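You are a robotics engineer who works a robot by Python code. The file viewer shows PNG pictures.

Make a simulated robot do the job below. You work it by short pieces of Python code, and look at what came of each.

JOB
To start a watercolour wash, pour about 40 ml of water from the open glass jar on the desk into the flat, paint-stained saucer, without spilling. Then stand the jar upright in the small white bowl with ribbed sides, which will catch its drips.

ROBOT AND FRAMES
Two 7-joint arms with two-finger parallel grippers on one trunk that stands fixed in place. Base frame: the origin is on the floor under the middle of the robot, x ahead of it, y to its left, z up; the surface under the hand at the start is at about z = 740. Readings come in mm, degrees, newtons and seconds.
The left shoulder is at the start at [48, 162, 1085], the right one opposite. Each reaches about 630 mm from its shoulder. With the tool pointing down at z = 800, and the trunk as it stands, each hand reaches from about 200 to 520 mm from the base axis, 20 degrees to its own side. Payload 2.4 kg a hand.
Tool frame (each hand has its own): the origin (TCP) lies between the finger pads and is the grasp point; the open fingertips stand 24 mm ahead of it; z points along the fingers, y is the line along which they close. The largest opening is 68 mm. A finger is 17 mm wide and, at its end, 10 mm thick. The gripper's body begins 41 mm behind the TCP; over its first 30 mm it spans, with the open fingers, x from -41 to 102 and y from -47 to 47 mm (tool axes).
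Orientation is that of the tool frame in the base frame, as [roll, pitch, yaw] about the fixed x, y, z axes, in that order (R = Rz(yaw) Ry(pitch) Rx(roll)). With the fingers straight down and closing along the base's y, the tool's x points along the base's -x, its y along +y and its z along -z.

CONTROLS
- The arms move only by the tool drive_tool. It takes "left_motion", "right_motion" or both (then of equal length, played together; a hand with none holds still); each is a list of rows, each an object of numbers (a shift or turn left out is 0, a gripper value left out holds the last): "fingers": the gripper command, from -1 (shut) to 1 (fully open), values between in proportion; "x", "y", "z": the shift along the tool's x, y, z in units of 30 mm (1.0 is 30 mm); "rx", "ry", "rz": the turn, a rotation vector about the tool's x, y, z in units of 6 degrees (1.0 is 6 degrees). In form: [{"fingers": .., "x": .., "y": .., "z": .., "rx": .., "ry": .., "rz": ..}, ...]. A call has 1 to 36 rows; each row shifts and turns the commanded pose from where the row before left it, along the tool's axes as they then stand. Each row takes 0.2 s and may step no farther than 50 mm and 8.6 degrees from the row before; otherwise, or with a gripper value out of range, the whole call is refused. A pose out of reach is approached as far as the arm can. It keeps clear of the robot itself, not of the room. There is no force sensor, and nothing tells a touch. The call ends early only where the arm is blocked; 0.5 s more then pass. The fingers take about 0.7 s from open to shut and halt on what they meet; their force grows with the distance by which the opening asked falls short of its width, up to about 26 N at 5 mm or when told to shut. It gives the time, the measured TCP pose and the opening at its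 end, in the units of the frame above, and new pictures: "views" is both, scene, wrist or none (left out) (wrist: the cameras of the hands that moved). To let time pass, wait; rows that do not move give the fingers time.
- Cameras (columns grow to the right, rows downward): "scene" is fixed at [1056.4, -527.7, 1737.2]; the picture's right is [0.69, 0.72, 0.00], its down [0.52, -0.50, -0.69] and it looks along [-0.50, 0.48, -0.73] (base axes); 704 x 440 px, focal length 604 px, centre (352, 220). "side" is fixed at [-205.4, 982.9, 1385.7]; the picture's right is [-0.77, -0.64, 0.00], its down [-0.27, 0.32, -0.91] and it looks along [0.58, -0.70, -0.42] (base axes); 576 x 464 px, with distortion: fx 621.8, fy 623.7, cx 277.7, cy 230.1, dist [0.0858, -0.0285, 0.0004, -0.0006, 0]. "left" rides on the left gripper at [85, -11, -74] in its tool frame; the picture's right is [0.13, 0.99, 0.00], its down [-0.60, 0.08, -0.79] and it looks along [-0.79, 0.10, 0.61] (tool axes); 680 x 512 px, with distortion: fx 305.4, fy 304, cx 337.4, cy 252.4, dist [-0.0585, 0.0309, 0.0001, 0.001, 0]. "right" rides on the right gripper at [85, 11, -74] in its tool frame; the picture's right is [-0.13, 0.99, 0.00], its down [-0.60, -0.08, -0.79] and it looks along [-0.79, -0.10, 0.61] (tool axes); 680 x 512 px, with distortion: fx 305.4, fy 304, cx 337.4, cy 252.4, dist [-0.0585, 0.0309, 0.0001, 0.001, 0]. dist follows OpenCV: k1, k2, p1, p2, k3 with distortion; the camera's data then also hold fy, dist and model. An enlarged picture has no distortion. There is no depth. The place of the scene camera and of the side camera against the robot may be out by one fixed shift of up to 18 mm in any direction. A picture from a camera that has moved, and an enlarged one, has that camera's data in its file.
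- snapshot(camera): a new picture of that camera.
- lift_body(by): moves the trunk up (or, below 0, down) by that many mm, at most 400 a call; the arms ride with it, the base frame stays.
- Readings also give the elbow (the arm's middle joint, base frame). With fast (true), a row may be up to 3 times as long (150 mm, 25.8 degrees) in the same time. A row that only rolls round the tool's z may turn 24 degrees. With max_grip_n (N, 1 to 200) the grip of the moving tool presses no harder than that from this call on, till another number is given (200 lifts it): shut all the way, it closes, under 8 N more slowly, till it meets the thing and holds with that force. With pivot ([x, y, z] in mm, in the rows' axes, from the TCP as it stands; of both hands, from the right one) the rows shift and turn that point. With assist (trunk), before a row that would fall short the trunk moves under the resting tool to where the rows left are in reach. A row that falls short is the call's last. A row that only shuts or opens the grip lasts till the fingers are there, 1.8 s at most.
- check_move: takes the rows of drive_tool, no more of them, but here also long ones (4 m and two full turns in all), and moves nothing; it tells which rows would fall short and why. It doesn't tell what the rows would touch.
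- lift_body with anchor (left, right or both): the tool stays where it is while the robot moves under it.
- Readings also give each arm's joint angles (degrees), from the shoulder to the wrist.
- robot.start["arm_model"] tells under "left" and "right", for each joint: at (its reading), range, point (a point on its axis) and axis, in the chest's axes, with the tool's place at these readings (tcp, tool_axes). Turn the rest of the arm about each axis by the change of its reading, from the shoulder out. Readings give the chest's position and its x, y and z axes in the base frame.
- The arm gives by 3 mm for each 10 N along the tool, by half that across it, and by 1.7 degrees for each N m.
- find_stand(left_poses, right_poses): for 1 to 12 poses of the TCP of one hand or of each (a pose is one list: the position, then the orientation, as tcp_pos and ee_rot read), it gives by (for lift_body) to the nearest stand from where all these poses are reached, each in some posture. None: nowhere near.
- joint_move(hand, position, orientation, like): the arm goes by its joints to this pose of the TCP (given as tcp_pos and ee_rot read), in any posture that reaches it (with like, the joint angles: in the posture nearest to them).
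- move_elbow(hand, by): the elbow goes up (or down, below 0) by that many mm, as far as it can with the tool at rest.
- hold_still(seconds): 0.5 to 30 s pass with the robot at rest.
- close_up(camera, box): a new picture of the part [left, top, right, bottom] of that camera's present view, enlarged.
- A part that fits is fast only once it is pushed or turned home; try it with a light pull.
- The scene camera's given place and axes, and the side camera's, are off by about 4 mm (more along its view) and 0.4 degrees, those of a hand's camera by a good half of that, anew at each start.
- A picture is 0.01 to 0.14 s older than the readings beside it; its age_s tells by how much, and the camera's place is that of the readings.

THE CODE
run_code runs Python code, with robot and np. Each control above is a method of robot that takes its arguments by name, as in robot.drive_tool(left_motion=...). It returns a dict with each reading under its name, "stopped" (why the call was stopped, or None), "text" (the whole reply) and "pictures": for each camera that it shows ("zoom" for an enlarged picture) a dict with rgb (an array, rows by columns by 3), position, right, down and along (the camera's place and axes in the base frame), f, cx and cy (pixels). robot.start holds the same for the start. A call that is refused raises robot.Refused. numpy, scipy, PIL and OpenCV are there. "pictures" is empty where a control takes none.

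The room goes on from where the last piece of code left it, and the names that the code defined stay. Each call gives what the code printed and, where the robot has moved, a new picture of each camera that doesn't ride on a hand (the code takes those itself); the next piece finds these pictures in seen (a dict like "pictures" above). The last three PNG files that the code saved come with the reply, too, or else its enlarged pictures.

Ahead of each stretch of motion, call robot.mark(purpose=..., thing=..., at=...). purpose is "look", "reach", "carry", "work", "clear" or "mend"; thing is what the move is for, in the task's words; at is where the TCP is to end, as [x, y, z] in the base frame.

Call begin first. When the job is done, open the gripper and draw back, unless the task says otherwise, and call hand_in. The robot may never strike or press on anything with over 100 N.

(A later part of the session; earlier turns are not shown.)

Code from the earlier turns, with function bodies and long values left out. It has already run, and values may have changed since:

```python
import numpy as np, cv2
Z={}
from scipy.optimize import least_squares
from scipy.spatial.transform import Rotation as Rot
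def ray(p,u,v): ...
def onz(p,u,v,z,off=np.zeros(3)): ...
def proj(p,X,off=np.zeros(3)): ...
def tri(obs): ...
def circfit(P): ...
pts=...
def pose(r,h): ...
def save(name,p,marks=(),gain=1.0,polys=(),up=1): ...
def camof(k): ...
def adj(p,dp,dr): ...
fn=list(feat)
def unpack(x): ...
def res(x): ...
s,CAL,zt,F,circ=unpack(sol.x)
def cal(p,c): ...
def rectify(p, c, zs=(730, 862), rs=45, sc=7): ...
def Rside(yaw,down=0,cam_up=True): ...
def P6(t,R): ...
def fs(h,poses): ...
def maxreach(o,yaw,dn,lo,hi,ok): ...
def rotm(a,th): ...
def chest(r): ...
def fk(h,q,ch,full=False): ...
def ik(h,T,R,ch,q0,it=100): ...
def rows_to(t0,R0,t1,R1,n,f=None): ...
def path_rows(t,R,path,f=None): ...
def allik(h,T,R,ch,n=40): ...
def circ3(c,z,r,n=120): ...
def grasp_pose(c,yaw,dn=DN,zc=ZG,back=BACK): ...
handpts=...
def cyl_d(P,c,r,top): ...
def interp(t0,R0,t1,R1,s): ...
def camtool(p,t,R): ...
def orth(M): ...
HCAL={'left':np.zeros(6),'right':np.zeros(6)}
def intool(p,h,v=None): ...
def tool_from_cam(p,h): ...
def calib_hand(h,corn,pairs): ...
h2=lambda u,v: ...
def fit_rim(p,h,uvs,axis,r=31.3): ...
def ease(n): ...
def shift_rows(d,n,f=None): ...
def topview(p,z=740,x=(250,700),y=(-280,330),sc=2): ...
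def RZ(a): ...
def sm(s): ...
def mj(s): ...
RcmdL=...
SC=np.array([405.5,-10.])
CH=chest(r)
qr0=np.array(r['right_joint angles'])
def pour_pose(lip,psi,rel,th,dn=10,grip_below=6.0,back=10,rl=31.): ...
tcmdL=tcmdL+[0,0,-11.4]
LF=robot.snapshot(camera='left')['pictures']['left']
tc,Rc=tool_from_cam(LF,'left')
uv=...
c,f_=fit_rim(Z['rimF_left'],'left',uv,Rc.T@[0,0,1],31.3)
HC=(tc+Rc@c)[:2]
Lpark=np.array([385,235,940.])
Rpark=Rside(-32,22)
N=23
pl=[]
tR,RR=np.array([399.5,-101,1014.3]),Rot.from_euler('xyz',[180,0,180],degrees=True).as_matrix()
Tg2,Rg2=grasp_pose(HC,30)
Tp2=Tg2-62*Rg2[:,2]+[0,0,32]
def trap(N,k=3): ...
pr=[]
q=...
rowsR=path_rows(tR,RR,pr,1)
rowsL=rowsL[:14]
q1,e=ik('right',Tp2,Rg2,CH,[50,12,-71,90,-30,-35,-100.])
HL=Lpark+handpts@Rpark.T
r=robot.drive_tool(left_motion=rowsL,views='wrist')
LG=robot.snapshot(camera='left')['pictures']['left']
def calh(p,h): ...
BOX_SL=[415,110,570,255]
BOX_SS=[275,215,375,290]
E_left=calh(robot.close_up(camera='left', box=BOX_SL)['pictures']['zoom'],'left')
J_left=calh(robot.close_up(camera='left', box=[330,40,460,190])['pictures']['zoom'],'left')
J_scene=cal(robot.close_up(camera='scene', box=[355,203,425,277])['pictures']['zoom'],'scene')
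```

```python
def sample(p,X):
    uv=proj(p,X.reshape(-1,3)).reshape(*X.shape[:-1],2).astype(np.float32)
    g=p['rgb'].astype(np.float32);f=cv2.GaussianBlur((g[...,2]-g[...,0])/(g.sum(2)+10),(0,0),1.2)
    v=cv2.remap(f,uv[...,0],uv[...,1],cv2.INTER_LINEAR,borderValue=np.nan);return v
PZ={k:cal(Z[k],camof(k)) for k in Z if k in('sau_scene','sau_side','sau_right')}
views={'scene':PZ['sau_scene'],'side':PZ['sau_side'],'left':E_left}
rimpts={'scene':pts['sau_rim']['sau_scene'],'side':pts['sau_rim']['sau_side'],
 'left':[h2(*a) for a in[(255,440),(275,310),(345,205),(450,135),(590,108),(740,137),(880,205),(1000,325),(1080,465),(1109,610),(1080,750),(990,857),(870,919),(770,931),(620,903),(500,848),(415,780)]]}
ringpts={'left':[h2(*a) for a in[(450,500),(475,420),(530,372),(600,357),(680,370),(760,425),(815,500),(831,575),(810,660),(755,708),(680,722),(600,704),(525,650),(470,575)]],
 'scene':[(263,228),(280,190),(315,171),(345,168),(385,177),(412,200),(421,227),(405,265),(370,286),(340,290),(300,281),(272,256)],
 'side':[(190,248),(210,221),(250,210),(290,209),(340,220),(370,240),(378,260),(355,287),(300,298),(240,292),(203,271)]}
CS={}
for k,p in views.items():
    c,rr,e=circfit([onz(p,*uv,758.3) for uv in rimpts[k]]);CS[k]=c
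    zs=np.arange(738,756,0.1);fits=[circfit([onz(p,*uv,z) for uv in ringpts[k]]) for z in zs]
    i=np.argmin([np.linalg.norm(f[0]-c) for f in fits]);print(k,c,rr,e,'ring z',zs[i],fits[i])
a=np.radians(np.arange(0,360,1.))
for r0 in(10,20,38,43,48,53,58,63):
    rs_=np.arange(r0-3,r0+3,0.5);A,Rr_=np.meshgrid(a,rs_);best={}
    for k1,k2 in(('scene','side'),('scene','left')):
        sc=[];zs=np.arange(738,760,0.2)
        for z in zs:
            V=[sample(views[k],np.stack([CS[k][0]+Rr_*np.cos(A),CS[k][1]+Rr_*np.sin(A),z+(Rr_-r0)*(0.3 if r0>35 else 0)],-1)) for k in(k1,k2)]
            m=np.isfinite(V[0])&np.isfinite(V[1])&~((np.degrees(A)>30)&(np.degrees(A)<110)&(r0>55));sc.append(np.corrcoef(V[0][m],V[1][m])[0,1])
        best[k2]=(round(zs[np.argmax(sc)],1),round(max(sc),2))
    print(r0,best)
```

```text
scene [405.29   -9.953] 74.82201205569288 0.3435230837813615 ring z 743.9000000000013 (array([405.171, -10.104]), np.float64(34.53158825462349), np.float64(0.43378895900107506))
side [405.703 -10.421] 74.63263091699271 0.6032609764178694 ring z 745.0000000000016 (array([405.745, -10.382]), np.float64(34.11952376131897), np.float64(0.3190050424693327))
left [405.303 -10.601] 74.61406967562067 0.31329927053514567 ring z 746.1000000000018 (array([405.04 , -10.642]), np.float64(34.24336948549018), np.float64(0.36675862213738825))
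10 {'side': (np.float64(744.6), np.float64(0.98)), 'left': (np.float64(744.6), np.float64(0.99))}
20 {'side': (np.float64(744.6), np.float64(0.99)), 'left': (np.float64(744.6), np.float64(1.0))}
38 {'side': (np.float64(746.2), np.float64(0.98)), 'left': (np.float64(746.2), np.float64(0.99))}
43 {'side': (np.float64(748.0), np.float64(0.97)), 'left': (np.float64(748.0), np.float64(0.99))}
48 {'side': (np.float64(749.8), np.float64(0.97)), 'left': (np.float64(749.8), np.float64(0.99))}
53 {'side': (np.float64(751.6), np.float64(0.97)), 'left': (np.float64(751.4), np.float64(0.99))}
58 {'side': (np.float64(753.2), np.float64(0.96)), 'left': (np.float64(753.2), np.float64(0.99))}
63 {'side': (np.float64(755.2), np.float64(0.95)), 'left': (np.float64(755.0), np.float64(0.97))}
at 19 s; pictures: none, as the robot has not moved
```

```python
SC=np.array([405.4,-10.3])
CH=chest(r)
Tg2,Rg2=grasp_pose(HC,30)
Tp2=Tg2-72*Rg2[:,2]+[0,0,40]
q1,e=ik('right',Tp2,Rg2,CH,[48,22,-70,100,-24,-44,-108.]);print(q1,Tp2)
for s_ in np.linspace(0,1,11):
    T,R,Ps,As=fk('right',qr0+(q1-qr0)*s_,CH,True);H=T+handpts@R.T
    print('   ',T.round(0),'jar',round(cyl_d(H,HC,37,853)),'L',round(np.linalg.norm(H[:,None]-HL[None],axis=2).min()))
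robot.mark(purpose='reach',thing='open glass jar',at=[float(v) for v in Tg2])
p6=P6(Tp2,Rg2)
r=robot.joint_move(hand='right',position=p6[:3],orientation=p6[3:],like=[float(v) for v in q1]);print(r['text'])
RA_=robot.snapshot(camera='right')['pictures']['right'];save('a',RA_,gain=1.2,up=2)
print(tool_from_cam(RA_,'right'))
```

```text
[  48.259   24.19   -71.48   106.851  -21.368  -45.619 -110.238] [432.212  49.904 900.739]
    [ 393. -101. 1017.] jar 199 L 247
    [386. -46. 993.] jar 165 L 186
    [374.   6. 983.] jar 153 L 136
    [363.  49. 986.] jar 139 L 108
    [360.  82. 997.] jar 142 L 90
    [ 366.  102. 1010.] jar 137 L 77
    [ 381.  109. 1015.] jar 134 L 64
    [ 401.  105. 1009.] jar 127 L 58
    [421.  93. 987.] jar 114 L 59
    [434.  73. 950.] jar 93 L 73
    [432.  50. 901.] jar 50 L 102
time_s: 22.9
left_tcp_pos: [385.2, 234.8, 939.0]
left_ee_rot: [179.6, -68.0, -31.6]
left_opening: 67.9
left_joint angles: [29.7, 93.7, -46.9, 122.7, 5.5, -0.6, -105.7]
left_elbow: [65.8, 402.0, 1089.9]
right_tcp_pos: [432.6, 49.6, 900.8]
right_ee_rot: [179.5, -79.9, 30.6]
right_opening: 67.8
right_joint angles: [48.5, 25.0, -72.2, 108.3, -21.8, -46.4, -109.6]
right_elbow: [209.7, -244.6, 921.4]
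trunk travel left (down, up): [-300.0, 550.0]
chest position: [33.2, 1.9, 1087.5]
chest axes: [[0.993, -0.0002, -0.1181], [0.0, 1.0, -0.0017], [0.1181, 0.0017, 0.993]]
(array([432.315,  48.592, 898.638]), array([[ 0.149,  0.503,  0.851],
       [ 0.089, -0.864,  0.495],
       [ 0.985,  0.002, -0.173]]))
at 23 s; pictures: scene, side, a.png
```

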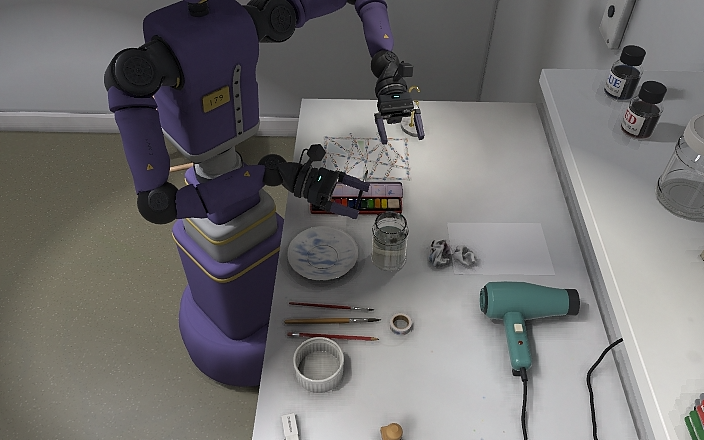

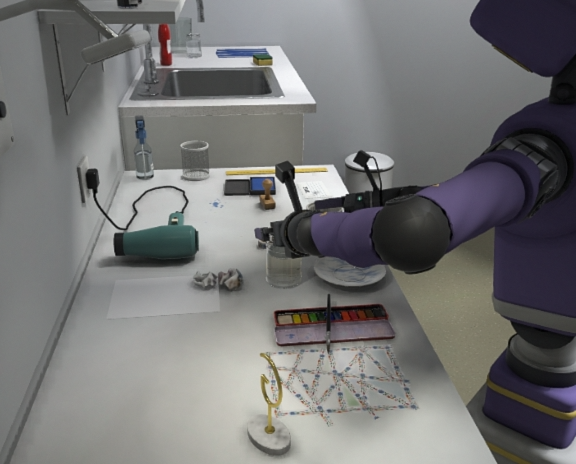

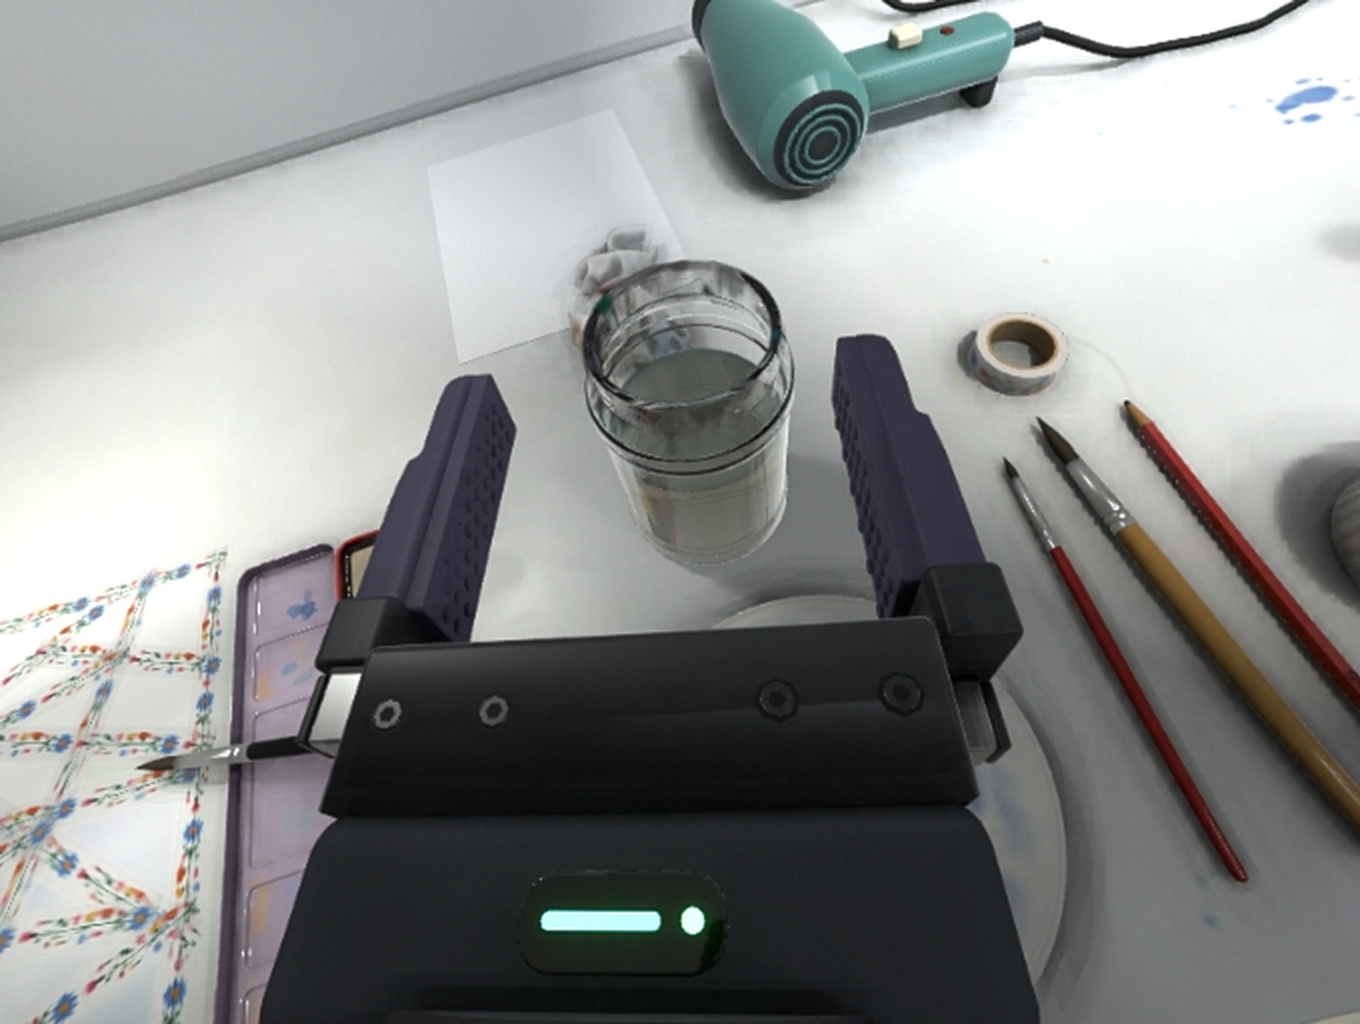

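```python
Z['fL_right']=robot.close_up(camera='right', box=[180,168,300,258])['pictures']['zoom']
Z['fR_right']=robot.close_up(camera='right', box=[365,150,485,240])['pictures']['zoom']
Z['rimA_right']=robot.close_up(camera='right', box=[272,120,412,225])['pictures']['zoom']
for k,s_ in(('fL_right',-1),('fR_right',1)):
    C=np.array([[x,s_*34.4,24] for x in(7.9,-7.9)])
    uv=proj(intool(Z[k],'right'),C);print(uv);save(k,Z[k],uv,gain=1.5)
save('a',Z['rimA_right'],gain=1.3,up=2)
```

```text
[[413.339 105.867]
 [481.4   256.942]]
[[324.059 105.701]
 [305.178 275.355]]
at 23 s; pictures: fL_right.png, fR_right.png, a.png
```

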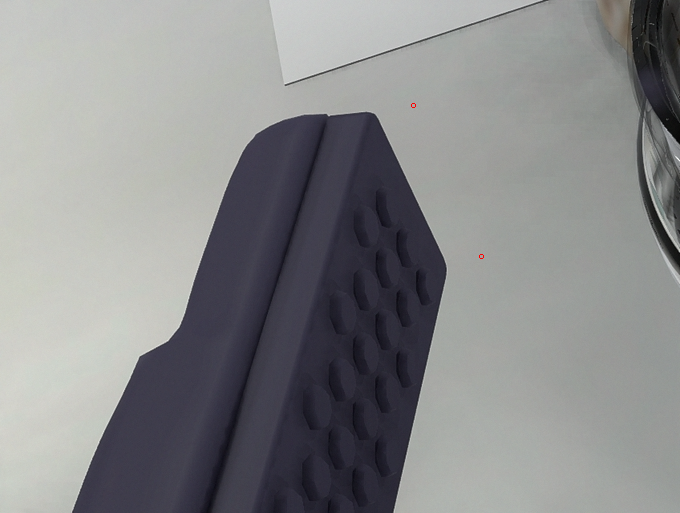

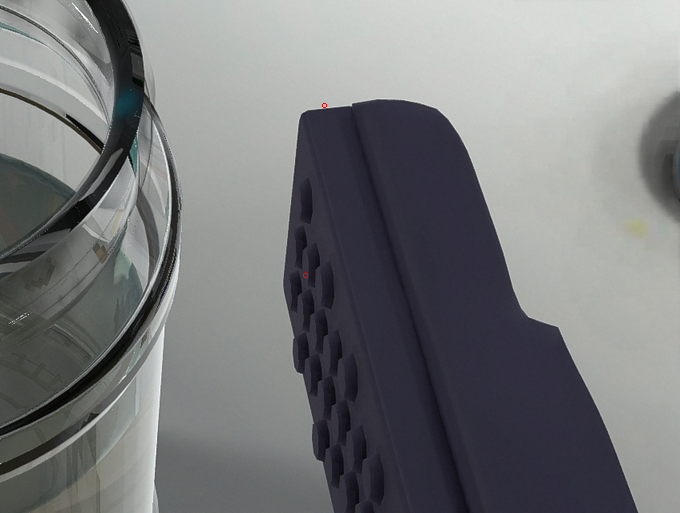

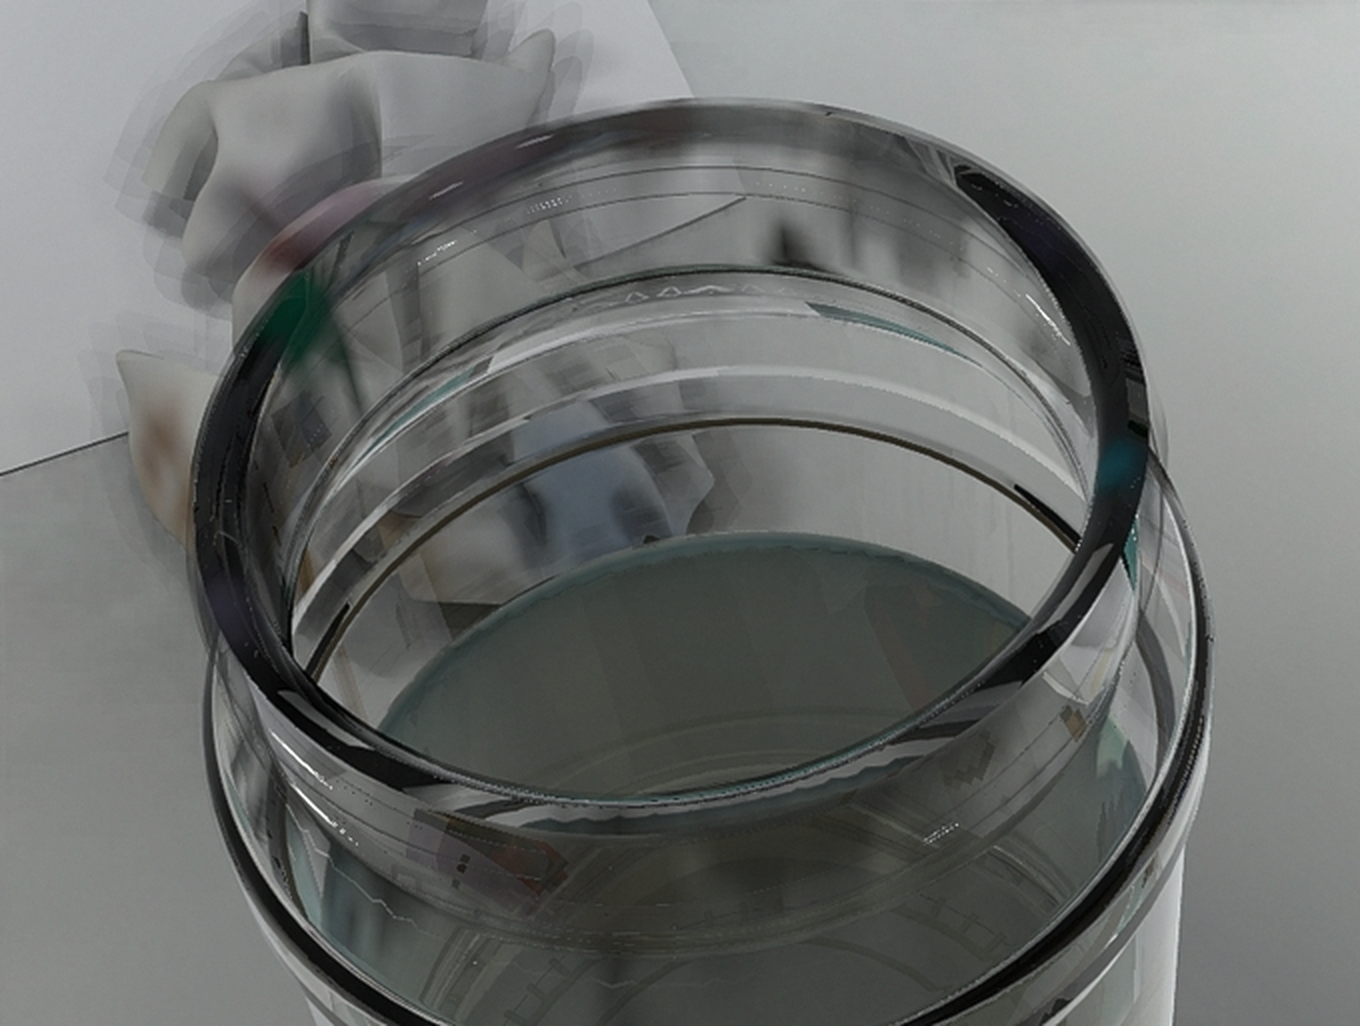

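```python
Fd=dict(zip(fn,F))
tc,Rc=tool_from_cam(RA_,'right')
obs=[(Z['fL_right'],np.array([7.9,-34.4,24]),(375,111),0.15),(Z['fL_right'],np.array([-7.9,-34.4,24]),(448,268),0.15),
     (Z['fR_right'],np.array([7.9,34.4,24]),(301,111),0.15),(Z['fR_right'],np.array([-7.9,34.4,24]),(283,287),0.15),
     (RA_,np.array([17.74,-29.0,-48.57]),h2(387,714),0.2),(RA_,np.array([17.74,29.0,-48.57]),h2(901,693),0.2),
     (RA_,np.array([18.2,-15.8,-48.77]),h2(494,711),0.2),(RA_,np.array([18.2,15.8,-48.77]),h2(776,699),0.2)]
for k,uv in dict(pA=(460,362),pB=(427,168),pC=(613,109),t1=(1005,456),t2=(1037,416),t3=(1127,402),e1=(1244,880)).items():
    obs.append((RA_,Rc.T@(Fd[k]-tc),h2(*uv),1.5))
def rs(v):
    r_=[v[:3]/1.5,v[3:]/0.25]
    for p,X,uv,sg in obs:
        q=intool(p,'right',v);r_.append((proj(q,X)[0]-uv)/p['f']*np.linalg.norm(X-q['position'])/sg)
    return np.concatenate(r_)
s_=least_squares(rs,np.zeros(6));print(s_.x,s_.fun.round(1));HCAL['right']=s_.x
uv=[h2(*a) for a in[(195,500),(215,395),(275,295),(380,205),(490,142),(610,108),(730,97),(850,111),(960,152),(1060,225),(1125,320),(1149,430),(1135,530),(1085,625),(1000,705),(900,772),(760,820),(620,838),(480,820),(350,770),(255,690),(205,590)]]
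for rr in(31.0,31.3):
    c,f_=fit_rim(Z['rimA_right'],'right',uv,Rc.T@[0,0,1],rr);print(rr,c,tc+Rc@c,f_.round(1))
```

```text
[-1.62   2.411  2.014  0.185  0.153 -0.018] [-1.1  1.6  1.3  0.7  0.6 -0.1 -0.7  0.9 -0.9 -1.1 -0.6  1.2 -0.  -0.6  1.6 -0.5  0.2 -0.1  0.5 -0.4  0.4  0.1 -0.7  0.6 -0.4 -1.  -0.4 -1.   0.1  0.3  0.4
 -0.1  0.4 -0.2  1.7  2.9]
31.0 [-31.15   -0.399  85.746] [500.481  88.618 853.094] [-0.3 -0.1  0.  -0.2  0.3  0.3  0.3  0.2 -0.1 -0.3 -0.4 -0.2  0.1  0.3 -0.1  0.2  0.   0.1 -0.   0.1  0.1 -0.2]
31.3 [-32.258  -0.532  87.273] [501.548  89.391 851.738] [-0.3 -0.1  0.  -0.2  0.3  0.3  0.3  0.2 -0.1 -0.3 -0.4 -0.2  0.1  0.3 -0.1  0.2  0.   0.1 -0.   0.1  0.1 -0.2]
at 23 s; pictures: none, as the robot has not moved
```

```python
rows=shift_rows([-38.3,-0.5,37.7],5,1.0)
print(robot.check_move(right_motion=rows+shift_rows([0,0,39],3))['text'])
r=robot.drive_tool(right_motion=rows,views='wrist');print(r['text'])
RB_=robot.snapshot(camera='right')['pictures']['right']
print(tool_from_cam(RB_,'right'))
Z['rimB_right']=robot.close_up(camera='right', box=[225,75,445,240])['pictures']['zoom']
save('a',Z['rimB_right'],gain=1.3,up=2)
tc,Rc=tool_from_cam(RB_,'right')
p=cal(robot.close_up(camera='scene', box=[335,180,435,260])['pictures']['zoom'],'scene')
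C=np.array([tc+Rc@[x,y*34.4,24] for x in(7.9,-7.9) for y in(1,-1)])
save('b',p,marks=proj(p,C),gain=1.4,up=2,polys=[proj(p,circ3(HC,852.3,31.3))])
```

```text
every row is in reach
time_s: 24.3
left_tcp_pos: [385.1, 234.8, 939.0]
left_ee_rot: [179.6, -68.0, -31.6]
left_opening: 67.9
left_joint angles: [29.7, 93.7, -46.8, 122.8, 5.6, -0.7, -105.7]
left_elbow: [65.8, 402.0, 1089.9]
right_tcp_pos: [457.0, 66.4, 855.0]
right_ee_rot: [179.6, -79.9, 30.6]
right_opening: 67.8
right_joint angles: [45.5, 17.2, -71.0, 90.3, -31.8, -35.7, -103.1]
right_elbow: [201.6, -209.4, 908.6]
right joints allow a turn about the tool's z of: [150.0, -140.0]
trunk travel left (down, up): [-300.0, 550.0]
chest position: [33.3, 2.1, 1087.5]
chest axes: [[0.993, -0.0002, -0.1181], [0.0, 1.0, -0.0018], [0.1181, 0.0018, 0.993]]
(array([457.958,  66.188, 853.737]), array([[ 0.149,  0.503,  0.852],
       [ 0.087, -0.865,  0.495],
       [ 0.985,  0.   , -0.172]]))
at 24 s; pictures: scene, side, a.png, b.png
```

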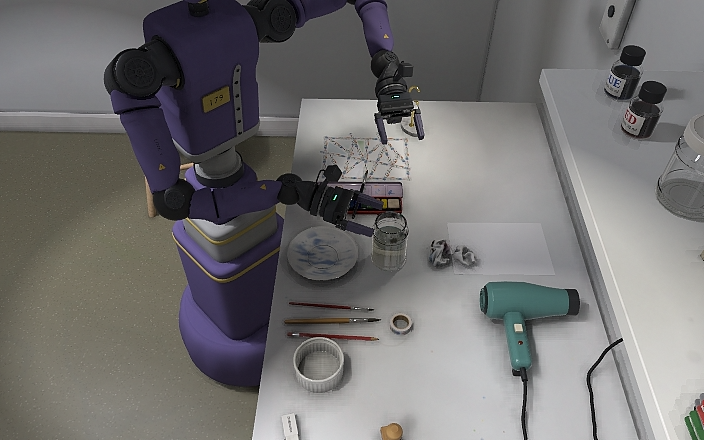

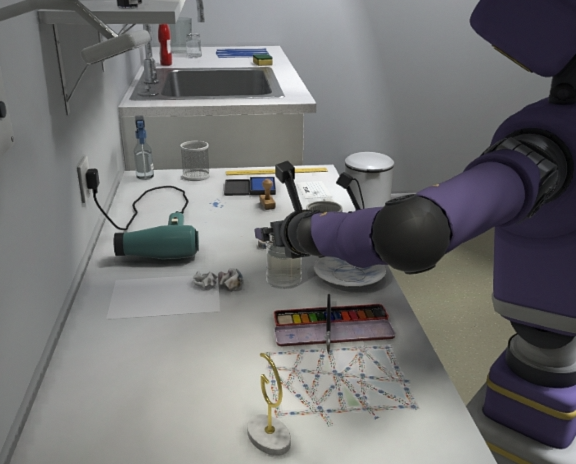

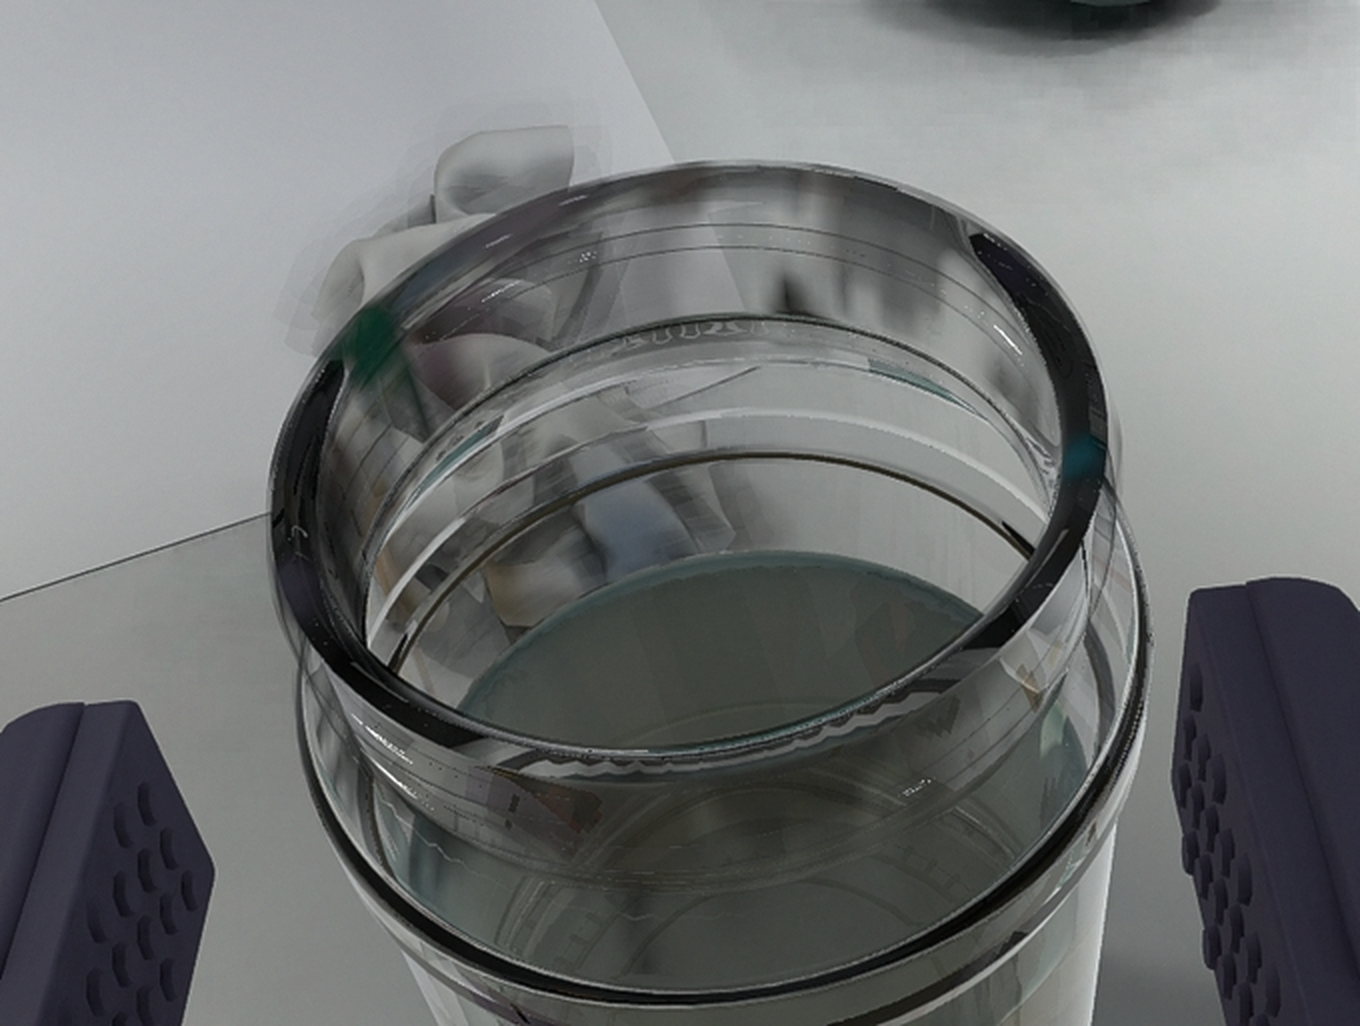

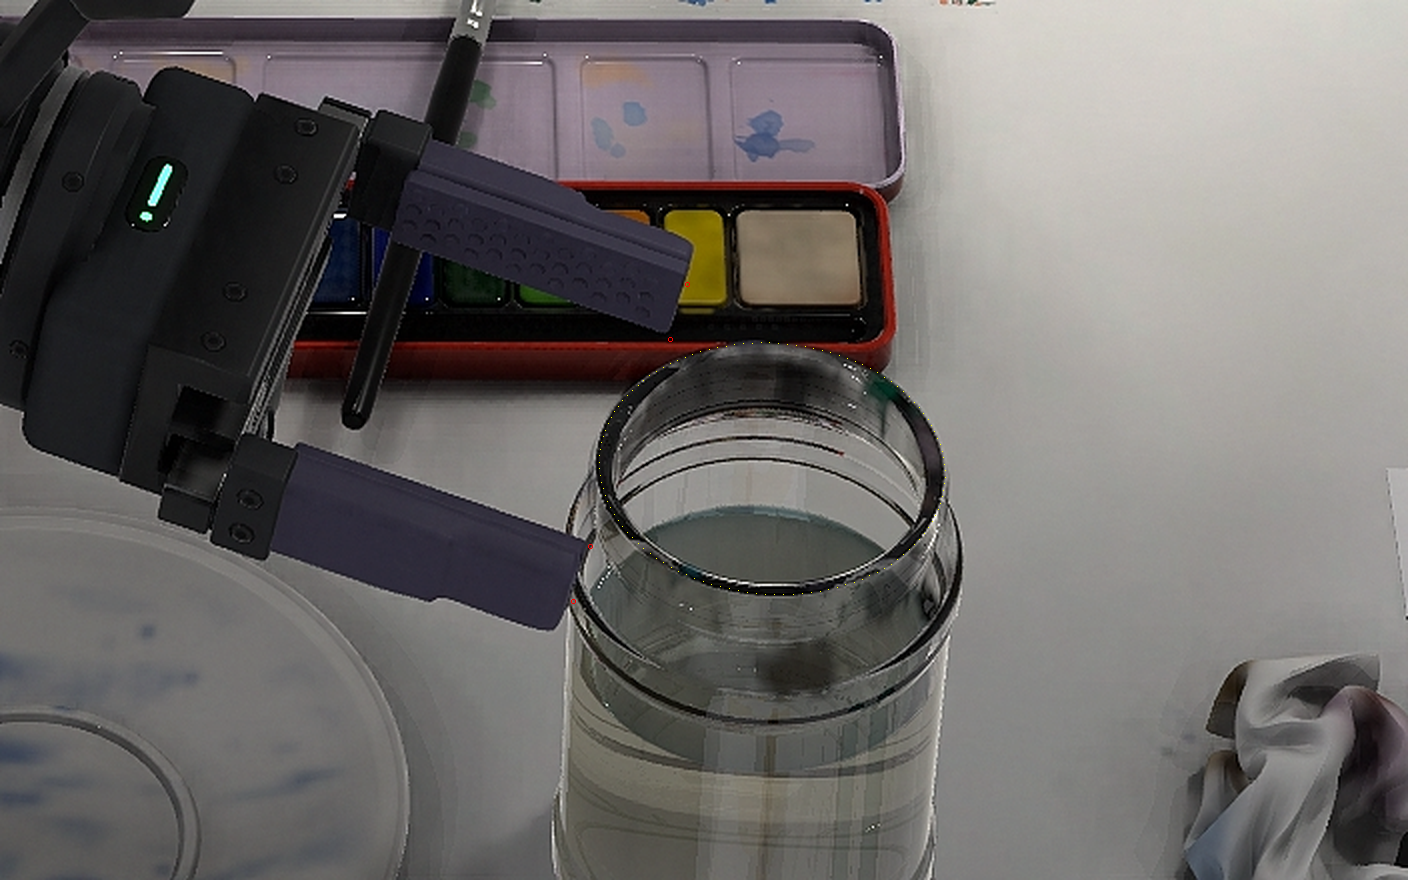

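```python
uv=[h2(*a) for a in[(273,510),(295,410),(355,320),(445,245),(550,192),(650,166),(750,159),(860,173),(960,212),(1040,278),(1090,360),(1106,445),(1090,535),(1045,610),(980,672),(880,727),(760,766),(630,783),(510,772),(400,735),(320,670),(282,590)]]
c,f_=fit_rim(Z['rimB_right'],'right',uv,Rc.T@[0,0,1],31.25);print(c,tc+Rc@c,f_.round(1))
d=c-np.array([6.2,0,10.4]);print(d)
if abs(d[1])<1.2 and abs(d[0])<2:
    rows=shift_rows([d[0],0,d[2]],6,1.0);rows[0]['y']=float(d[1]/60);rows[1]['y']=float(d[1]/60)
    r=robot.drive_tool(right_motion=rows,views='wrist');print(r['text'])
    RC_=robot.snapshot(camera='right')['pictures']['right'];print(tool_from_cam(RC_,'right'))
    BOXR=[200,125,470,325]
    Z['rimC_right']=robot.close_up(camera='right', box=BOXR)['pictures']['zoom']
    save('a',Z['rimC_right'],gain=1.3,up=2)
    p=calh(robot.close_up(camera='left', box=[330,40,490,190])['pictures']['zoom'],'left');save('b',p,gain=1.4,up=2)
```

```text
[ 6.198  1.462 49.745] [501.98   90.088 851.285] [-0.6 -0.4 -0.2  0.1  0.5  0.5  0.4  0.1 -0.2 -0.6 -0.6 -0.2  0.3  0.4  0.4 -0.1 -0.3 -0.1  0.1  0.4  0.4 -0.3]
[-0.002  1.462 39.345]
at 24 s; pictures: none, as the robot has not moved
```

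```python
rows=shift_rows([0,1.3,17],3,1.0)
r=robot.drive_tool(right_motion=rows,views='wrist');print(r['text'])
RC_=robot.snapshot(camera='right')['pictures']['right'];print(tool_from_cam(RC_,'right'))
Z['rimC_right']=robot.close_up(camera='right', box=[215,100,455,280])['pictures']['zoom']
c_pred=c-np.array([0,1.3,17]);tc,Rc=tool_from_cam(RC_,'right')
def circ_ax(c,ax,r,n=180):
    e1=np.cross(ax,[0,1,0]);e1/=np.linalg.norm(e1);e2=np.cross(ax,e1);a=np.linspace(0,2*np.pi,n,endpoint=False)
    return c+r*(np.cos(a)[:,None]*e1+np.sin(a)[:,None]*e2)
save('a',Z['rimC_right'],gain=1.3,up=2,polys=[proj(intool(Z['rimC_right'],'right'),circ_ax(c_pred*[1,0,1],Rc.T@[0,0,1],31.25,400))])
```

```text
time_s: 25.2
left_tcp_pos: [385.2, 234.8, 938.9]
left_ee_rot: [179.6, -68.0, -31.6]
left_opening: 67.9
left_joint angles: [29.7, 93.7, -46.8, 122.8, 5.6, -0.7, -105.7]
left_elbow: [65.8, 402.0, 1089.9]
right_tcp_pos: [473.3, 73.5, 852.8]
right_ee_rot: [179.5, -79.9, 30.6]
right_opening: 67.8
right_joint angles: [47.1, 14.3, -70.3, 84.1, -32.4, -32.6, -101.9]
right_elbow: [210.3, -194.0, 909.3]
right joints allow a turn about the tool's z of: [150.0, -140.0]
trunk travel left (down, up): [-300.0, 550.0]
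chest position: [33.5, 2.2, 1087.5]
chest axes: [[0.993, -0.0002, -0.1183], [0.0, 1.0, -0.002], [0.1183, 0.002, 0.993]]
(array([474.67 ,  71.821, 851.428]), array([[ 0.146,  0.503,  0.852],
       [ 0.089, -0.865,  0.495],
       [ 0.985,  0.004, -0.172]]))
at 25 s; pictures: scene, side, a.png
```

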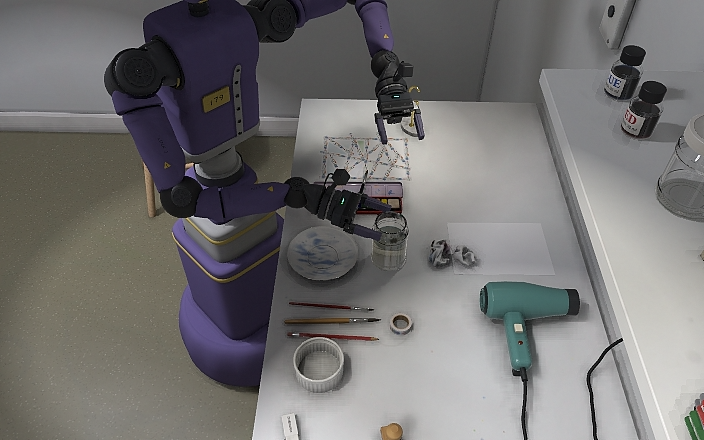

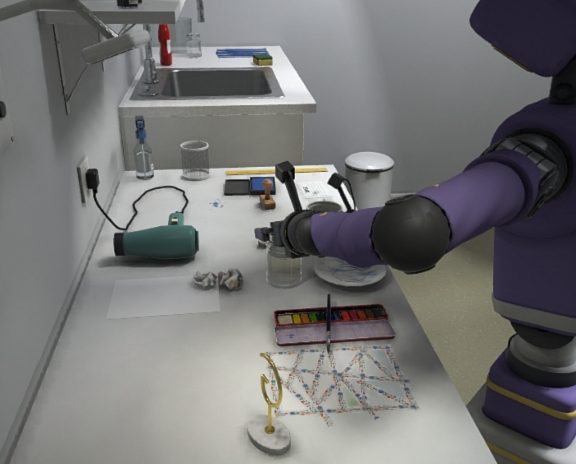

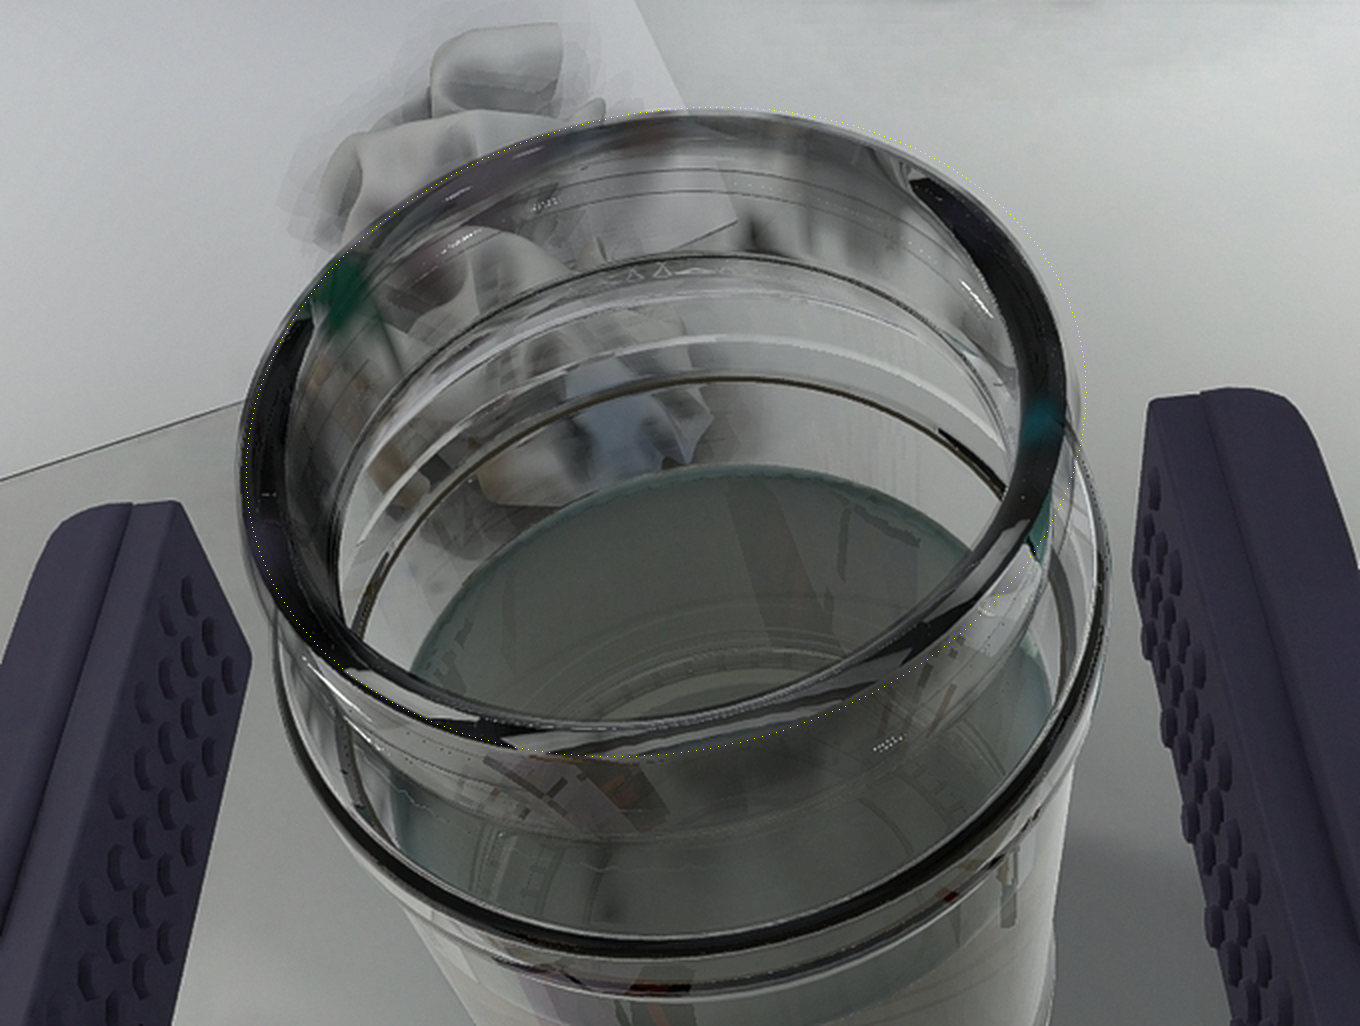

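```python
uv=[h2(*a) for a in[(243,470),(262,365),(320,270),(410,195),(510,142),(610,117),(710,110),(820,124),(920,165),(1000,232),(1050,320),(1066,410),(1050,500),(1010,575),(940,643),(850,697),(740,737),(610,757),(490,745),(380,705),(295,635),(252,550)]]
c,f_=fit_rim(Z['rimC_right'],'right',uv,Rc.T@[0,0,1],31.25);print(c,tc+Rc@c,f_.round(1))
d=c-np.array([6.2,0,10.4]);print(d)
rows=shift_rows([np.clip(d[0],-0.7,0.7),-0.55,22.3],5,1.0)
r=robot.drive_tool(right_motion=rows,views='wrist');print(r['text'])
RD_=robot.snapshot(camera='right')['pictures']['right'];print(tool_from_cam(RD_,'right'))
BOXR=[200,125,470,325]
Z['rimD_right']=robot.close_up(camera='right', box=BOXR)['pictures']['zoom'];tc,Rc=tool_from_cam(RD_,'right')
save('a',Z['rimD_right'],gain=1.3,up=2,polys=[proj(intool(Z['rimD_right'],'right'),circ_ax(np.array([6.2,0,10.4]),Rc.T@[0,0,1],31.25,400))])
p=calh(robot.close_up(camera='left', box=[330,40,490,190])['pictures']['zoom'],'left');save('b',p,gain=1.4,up=2)
```

```text
[ 5.779 -1.104 33.24 ] [503.283  89.732 851.417] [-0.6 -0.2  0.2  0.2  0.5  0.3  0.1 -0.  -0.3 -0.5 -0.6 -0.2  0.3  0.5  0.3  0.1 -0.1  0.   0.   0.1  0.  -0.3]
[-0.421 -1.104 22.84 ]
time_s: 26.4
left_tcp_pos: [385.3, 234.9, 938.9]
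left_ee_rot: [179.6, -68.0, -31.6]
left_opening: 67.9
left_joint angles: [29.7, 93.7, -46.8, 122.9, 5.6, -0.7, -105.7]
left_elbow: [65.8, 402.0, 1089.9]
right_tcp_pos: [493.4, 85.0, 848.6]
right_ee_rot: [179.4, -79.9, 30.8]
right_opening: 67.8
right_joint angles: [48.9, 9.1, -69.2, 74.5, -34.6, -28.3, -99.9]
right_elbow: [218.1, -177.0, 912.0]
right joints allow a turn about the tool's z of: [160.0, -140.0]
trunk travel left (down, up): [-300.0, 550.0]
chest position: [33.1, 3.6, 1087.5]
chest axes: [[0.993, -0.0003, -0.1184], [0.0, 1.0, -0.0022], [0.1184, 0.0022, 0.993]]
(array([492.929,  84.999, 847.807]), array([[ 0.149,  0.503,  0.851],
       [ 0.09 , -0.864,  0.495],
       [ 0.985,  0.003, -0.174]]))
at 26 s; pictures: scene, side, a.png, b.png
```

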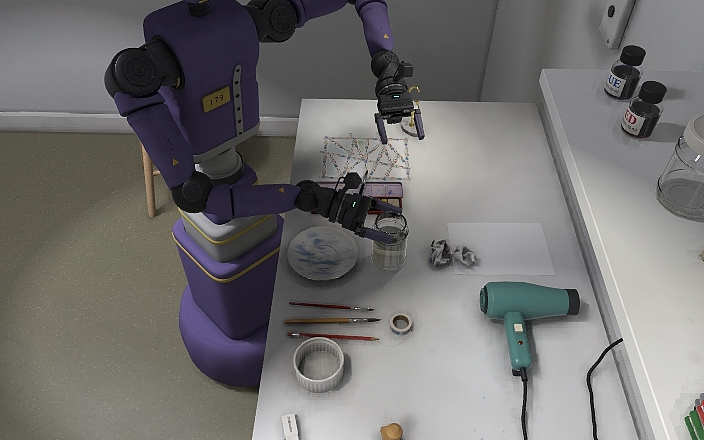

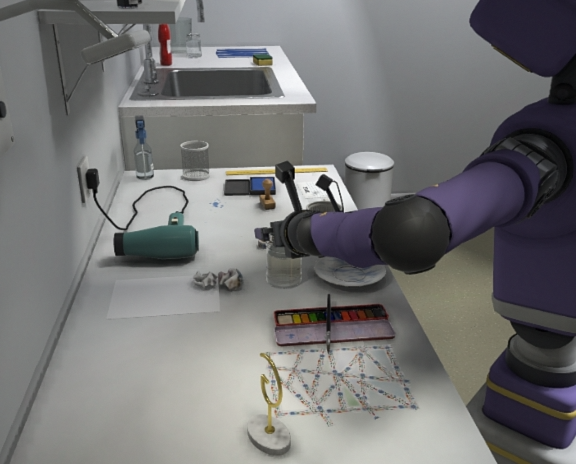

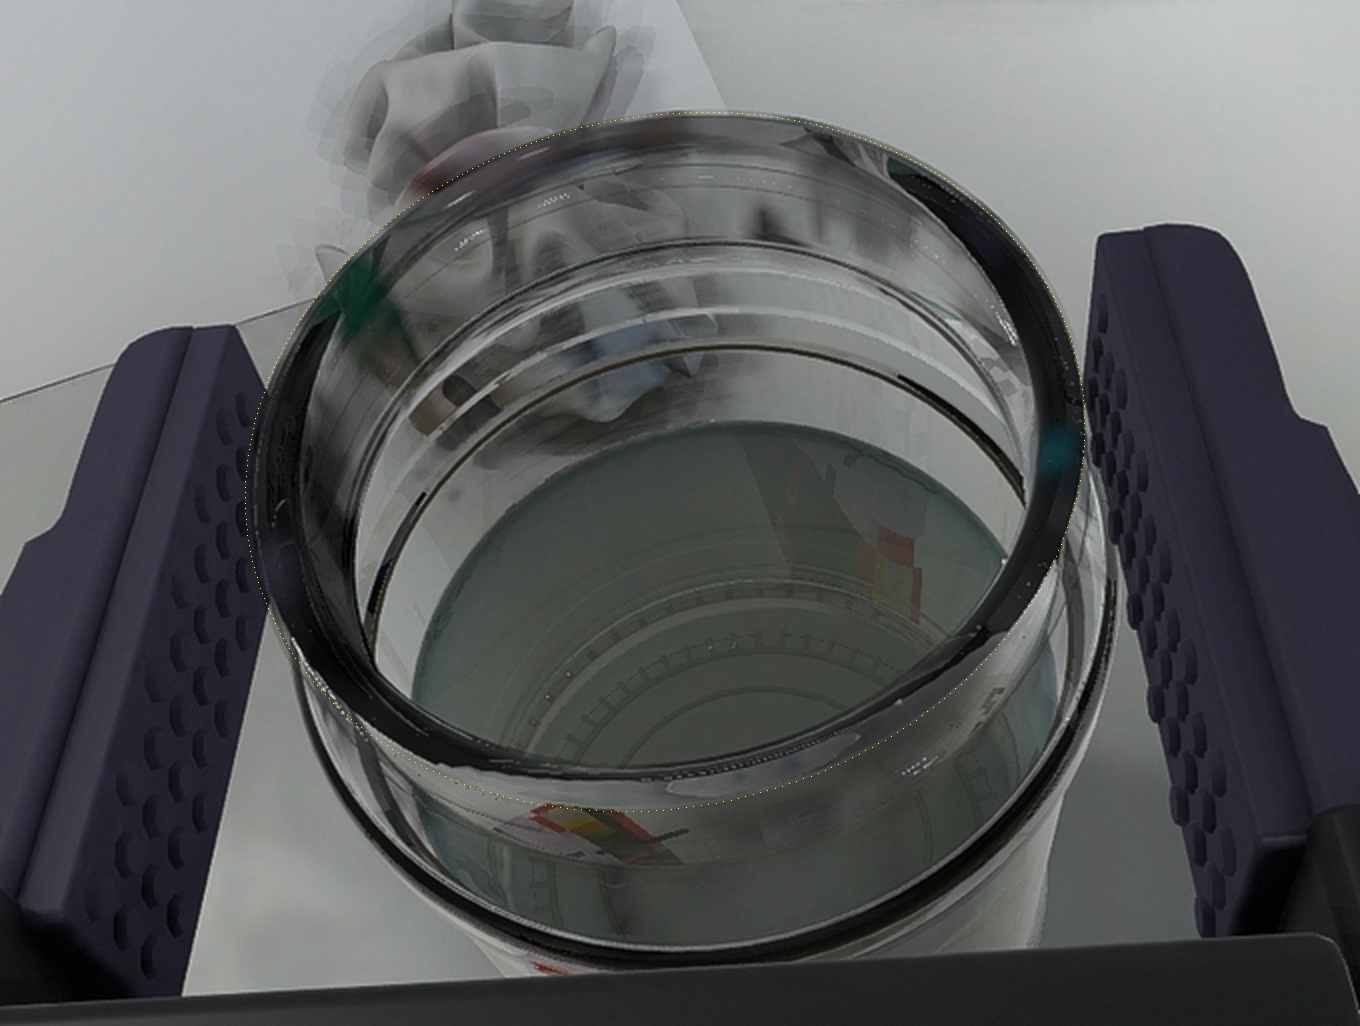

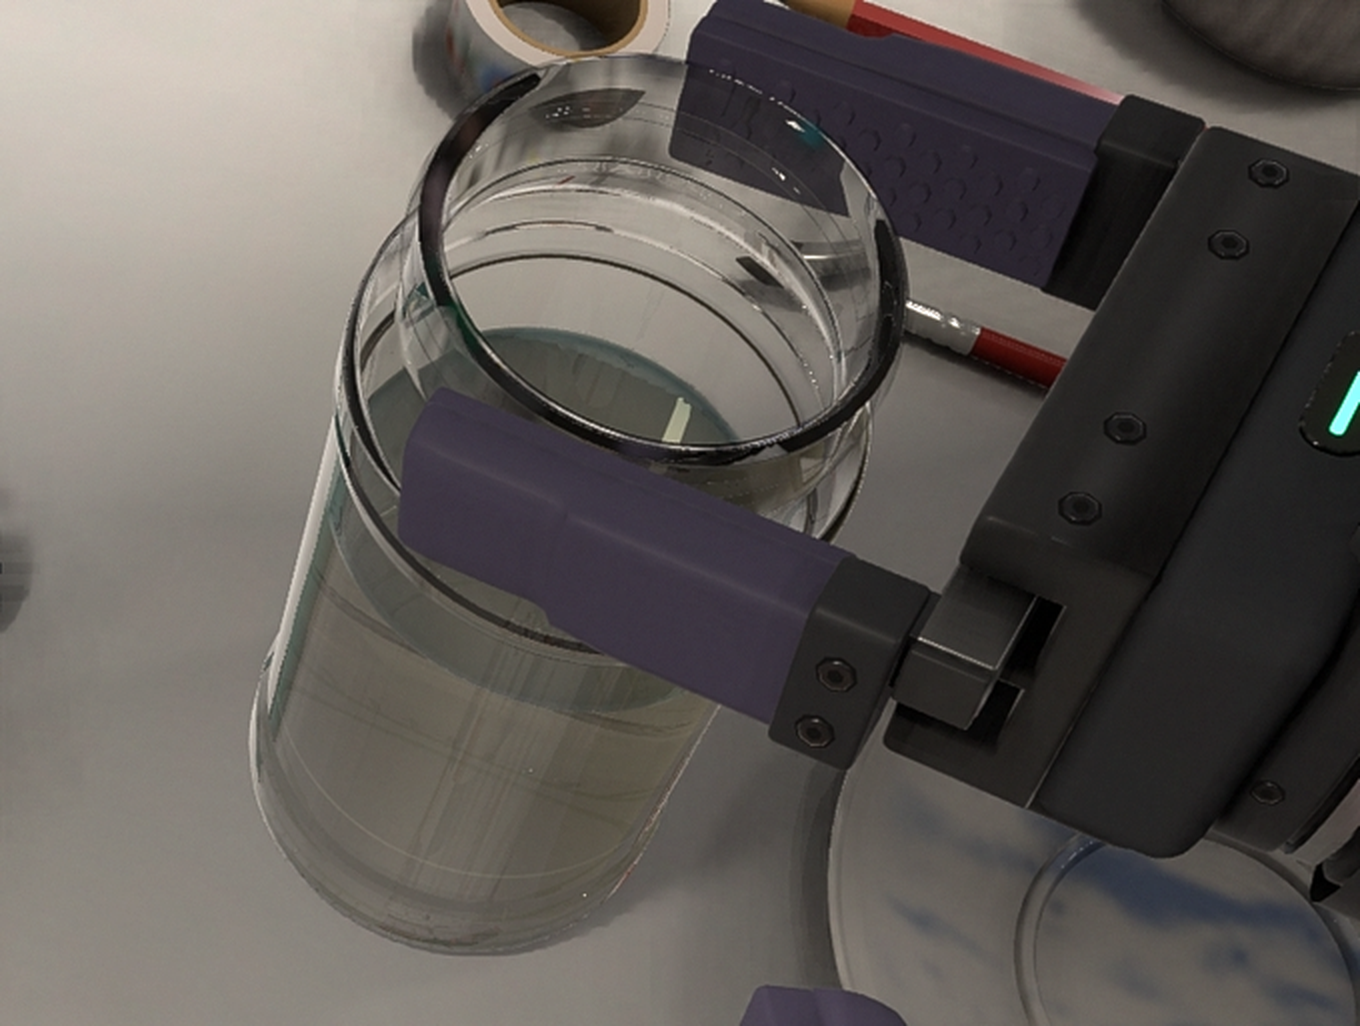

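```python
r=robot.drive_tool(right_motion=[dict(fingers=-1)],views='wrist');print(r['text'])
RE_=robot.snapshot(camera='right')['pictures']['right'];print(tool_from_cam(RE_,'right'))
Z['rimE_right']=robot.close_up(camera='right', box=BOXR)['pictures']['zoom'];tc,Rc=tool_from_cam(RE_,'right')
W0=robot.close_up(camera='right', box=[265,190,425,300])['pictures']['zoom']
AX=Rc.T@[0,0,1];RIM=np.array([6.2,0.2,10.4])
save('a',Z['rimE_right'],gain=1.3,up=2,polys=[proj(intool(Z['rimE_right'],'right'),circ_ax(RIM,AX,31.25,400)),proj(intool(Z['rimE_right'],'right'),circ_ax(RIM-46.3*AX,AX,33,400))])
save('b',W0,gain=1.6,up=2)
```

```text
time_s: 27.3
left_tcp_pos: [385.2, 234.7, 938.9]
left_ee_rot: [179.6, -68.0, -31.6]
left_opening: 67.9
left_joint angles: [29.6, 93.7, -46.8, 122.8, 5.6, -0.7, -105.7]
left_elbow: [65.8, 402.0, 1089.9]
right_tcp_pos: [493.3, 84.7, 849.1]
right_ee_rot: [-178.6, -80.1, 28.7]
right_opening: 62.4
right_joint angles: [48.8, 9.0, -68.9, 74.5, -34.8, -28.2, -99.6]
right_elbow: [218.1, -175.2, 913.0]
right joints allow a turn about the tool's z of: [160.0, -140.0]
trunk travel left (down, up): [-300.0, 550.0]
chest position: [32.9, 3.1, 1087.5]
chest axes: [[0.993, -0.0003, -0.1181], [0.0001, 1.0, -0.0017], [0.1181, 0.0017, 0.993]]
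(array([492.257,  84.745, 847.669]), array([[ 0.15 ,  0.504,  0.851],
       [ 0.082, -0.864,  0.497],
       [ 0.985, -0.005, -0.171]]))
at 27 s; pictures: scene, side, a.png, b.png
```

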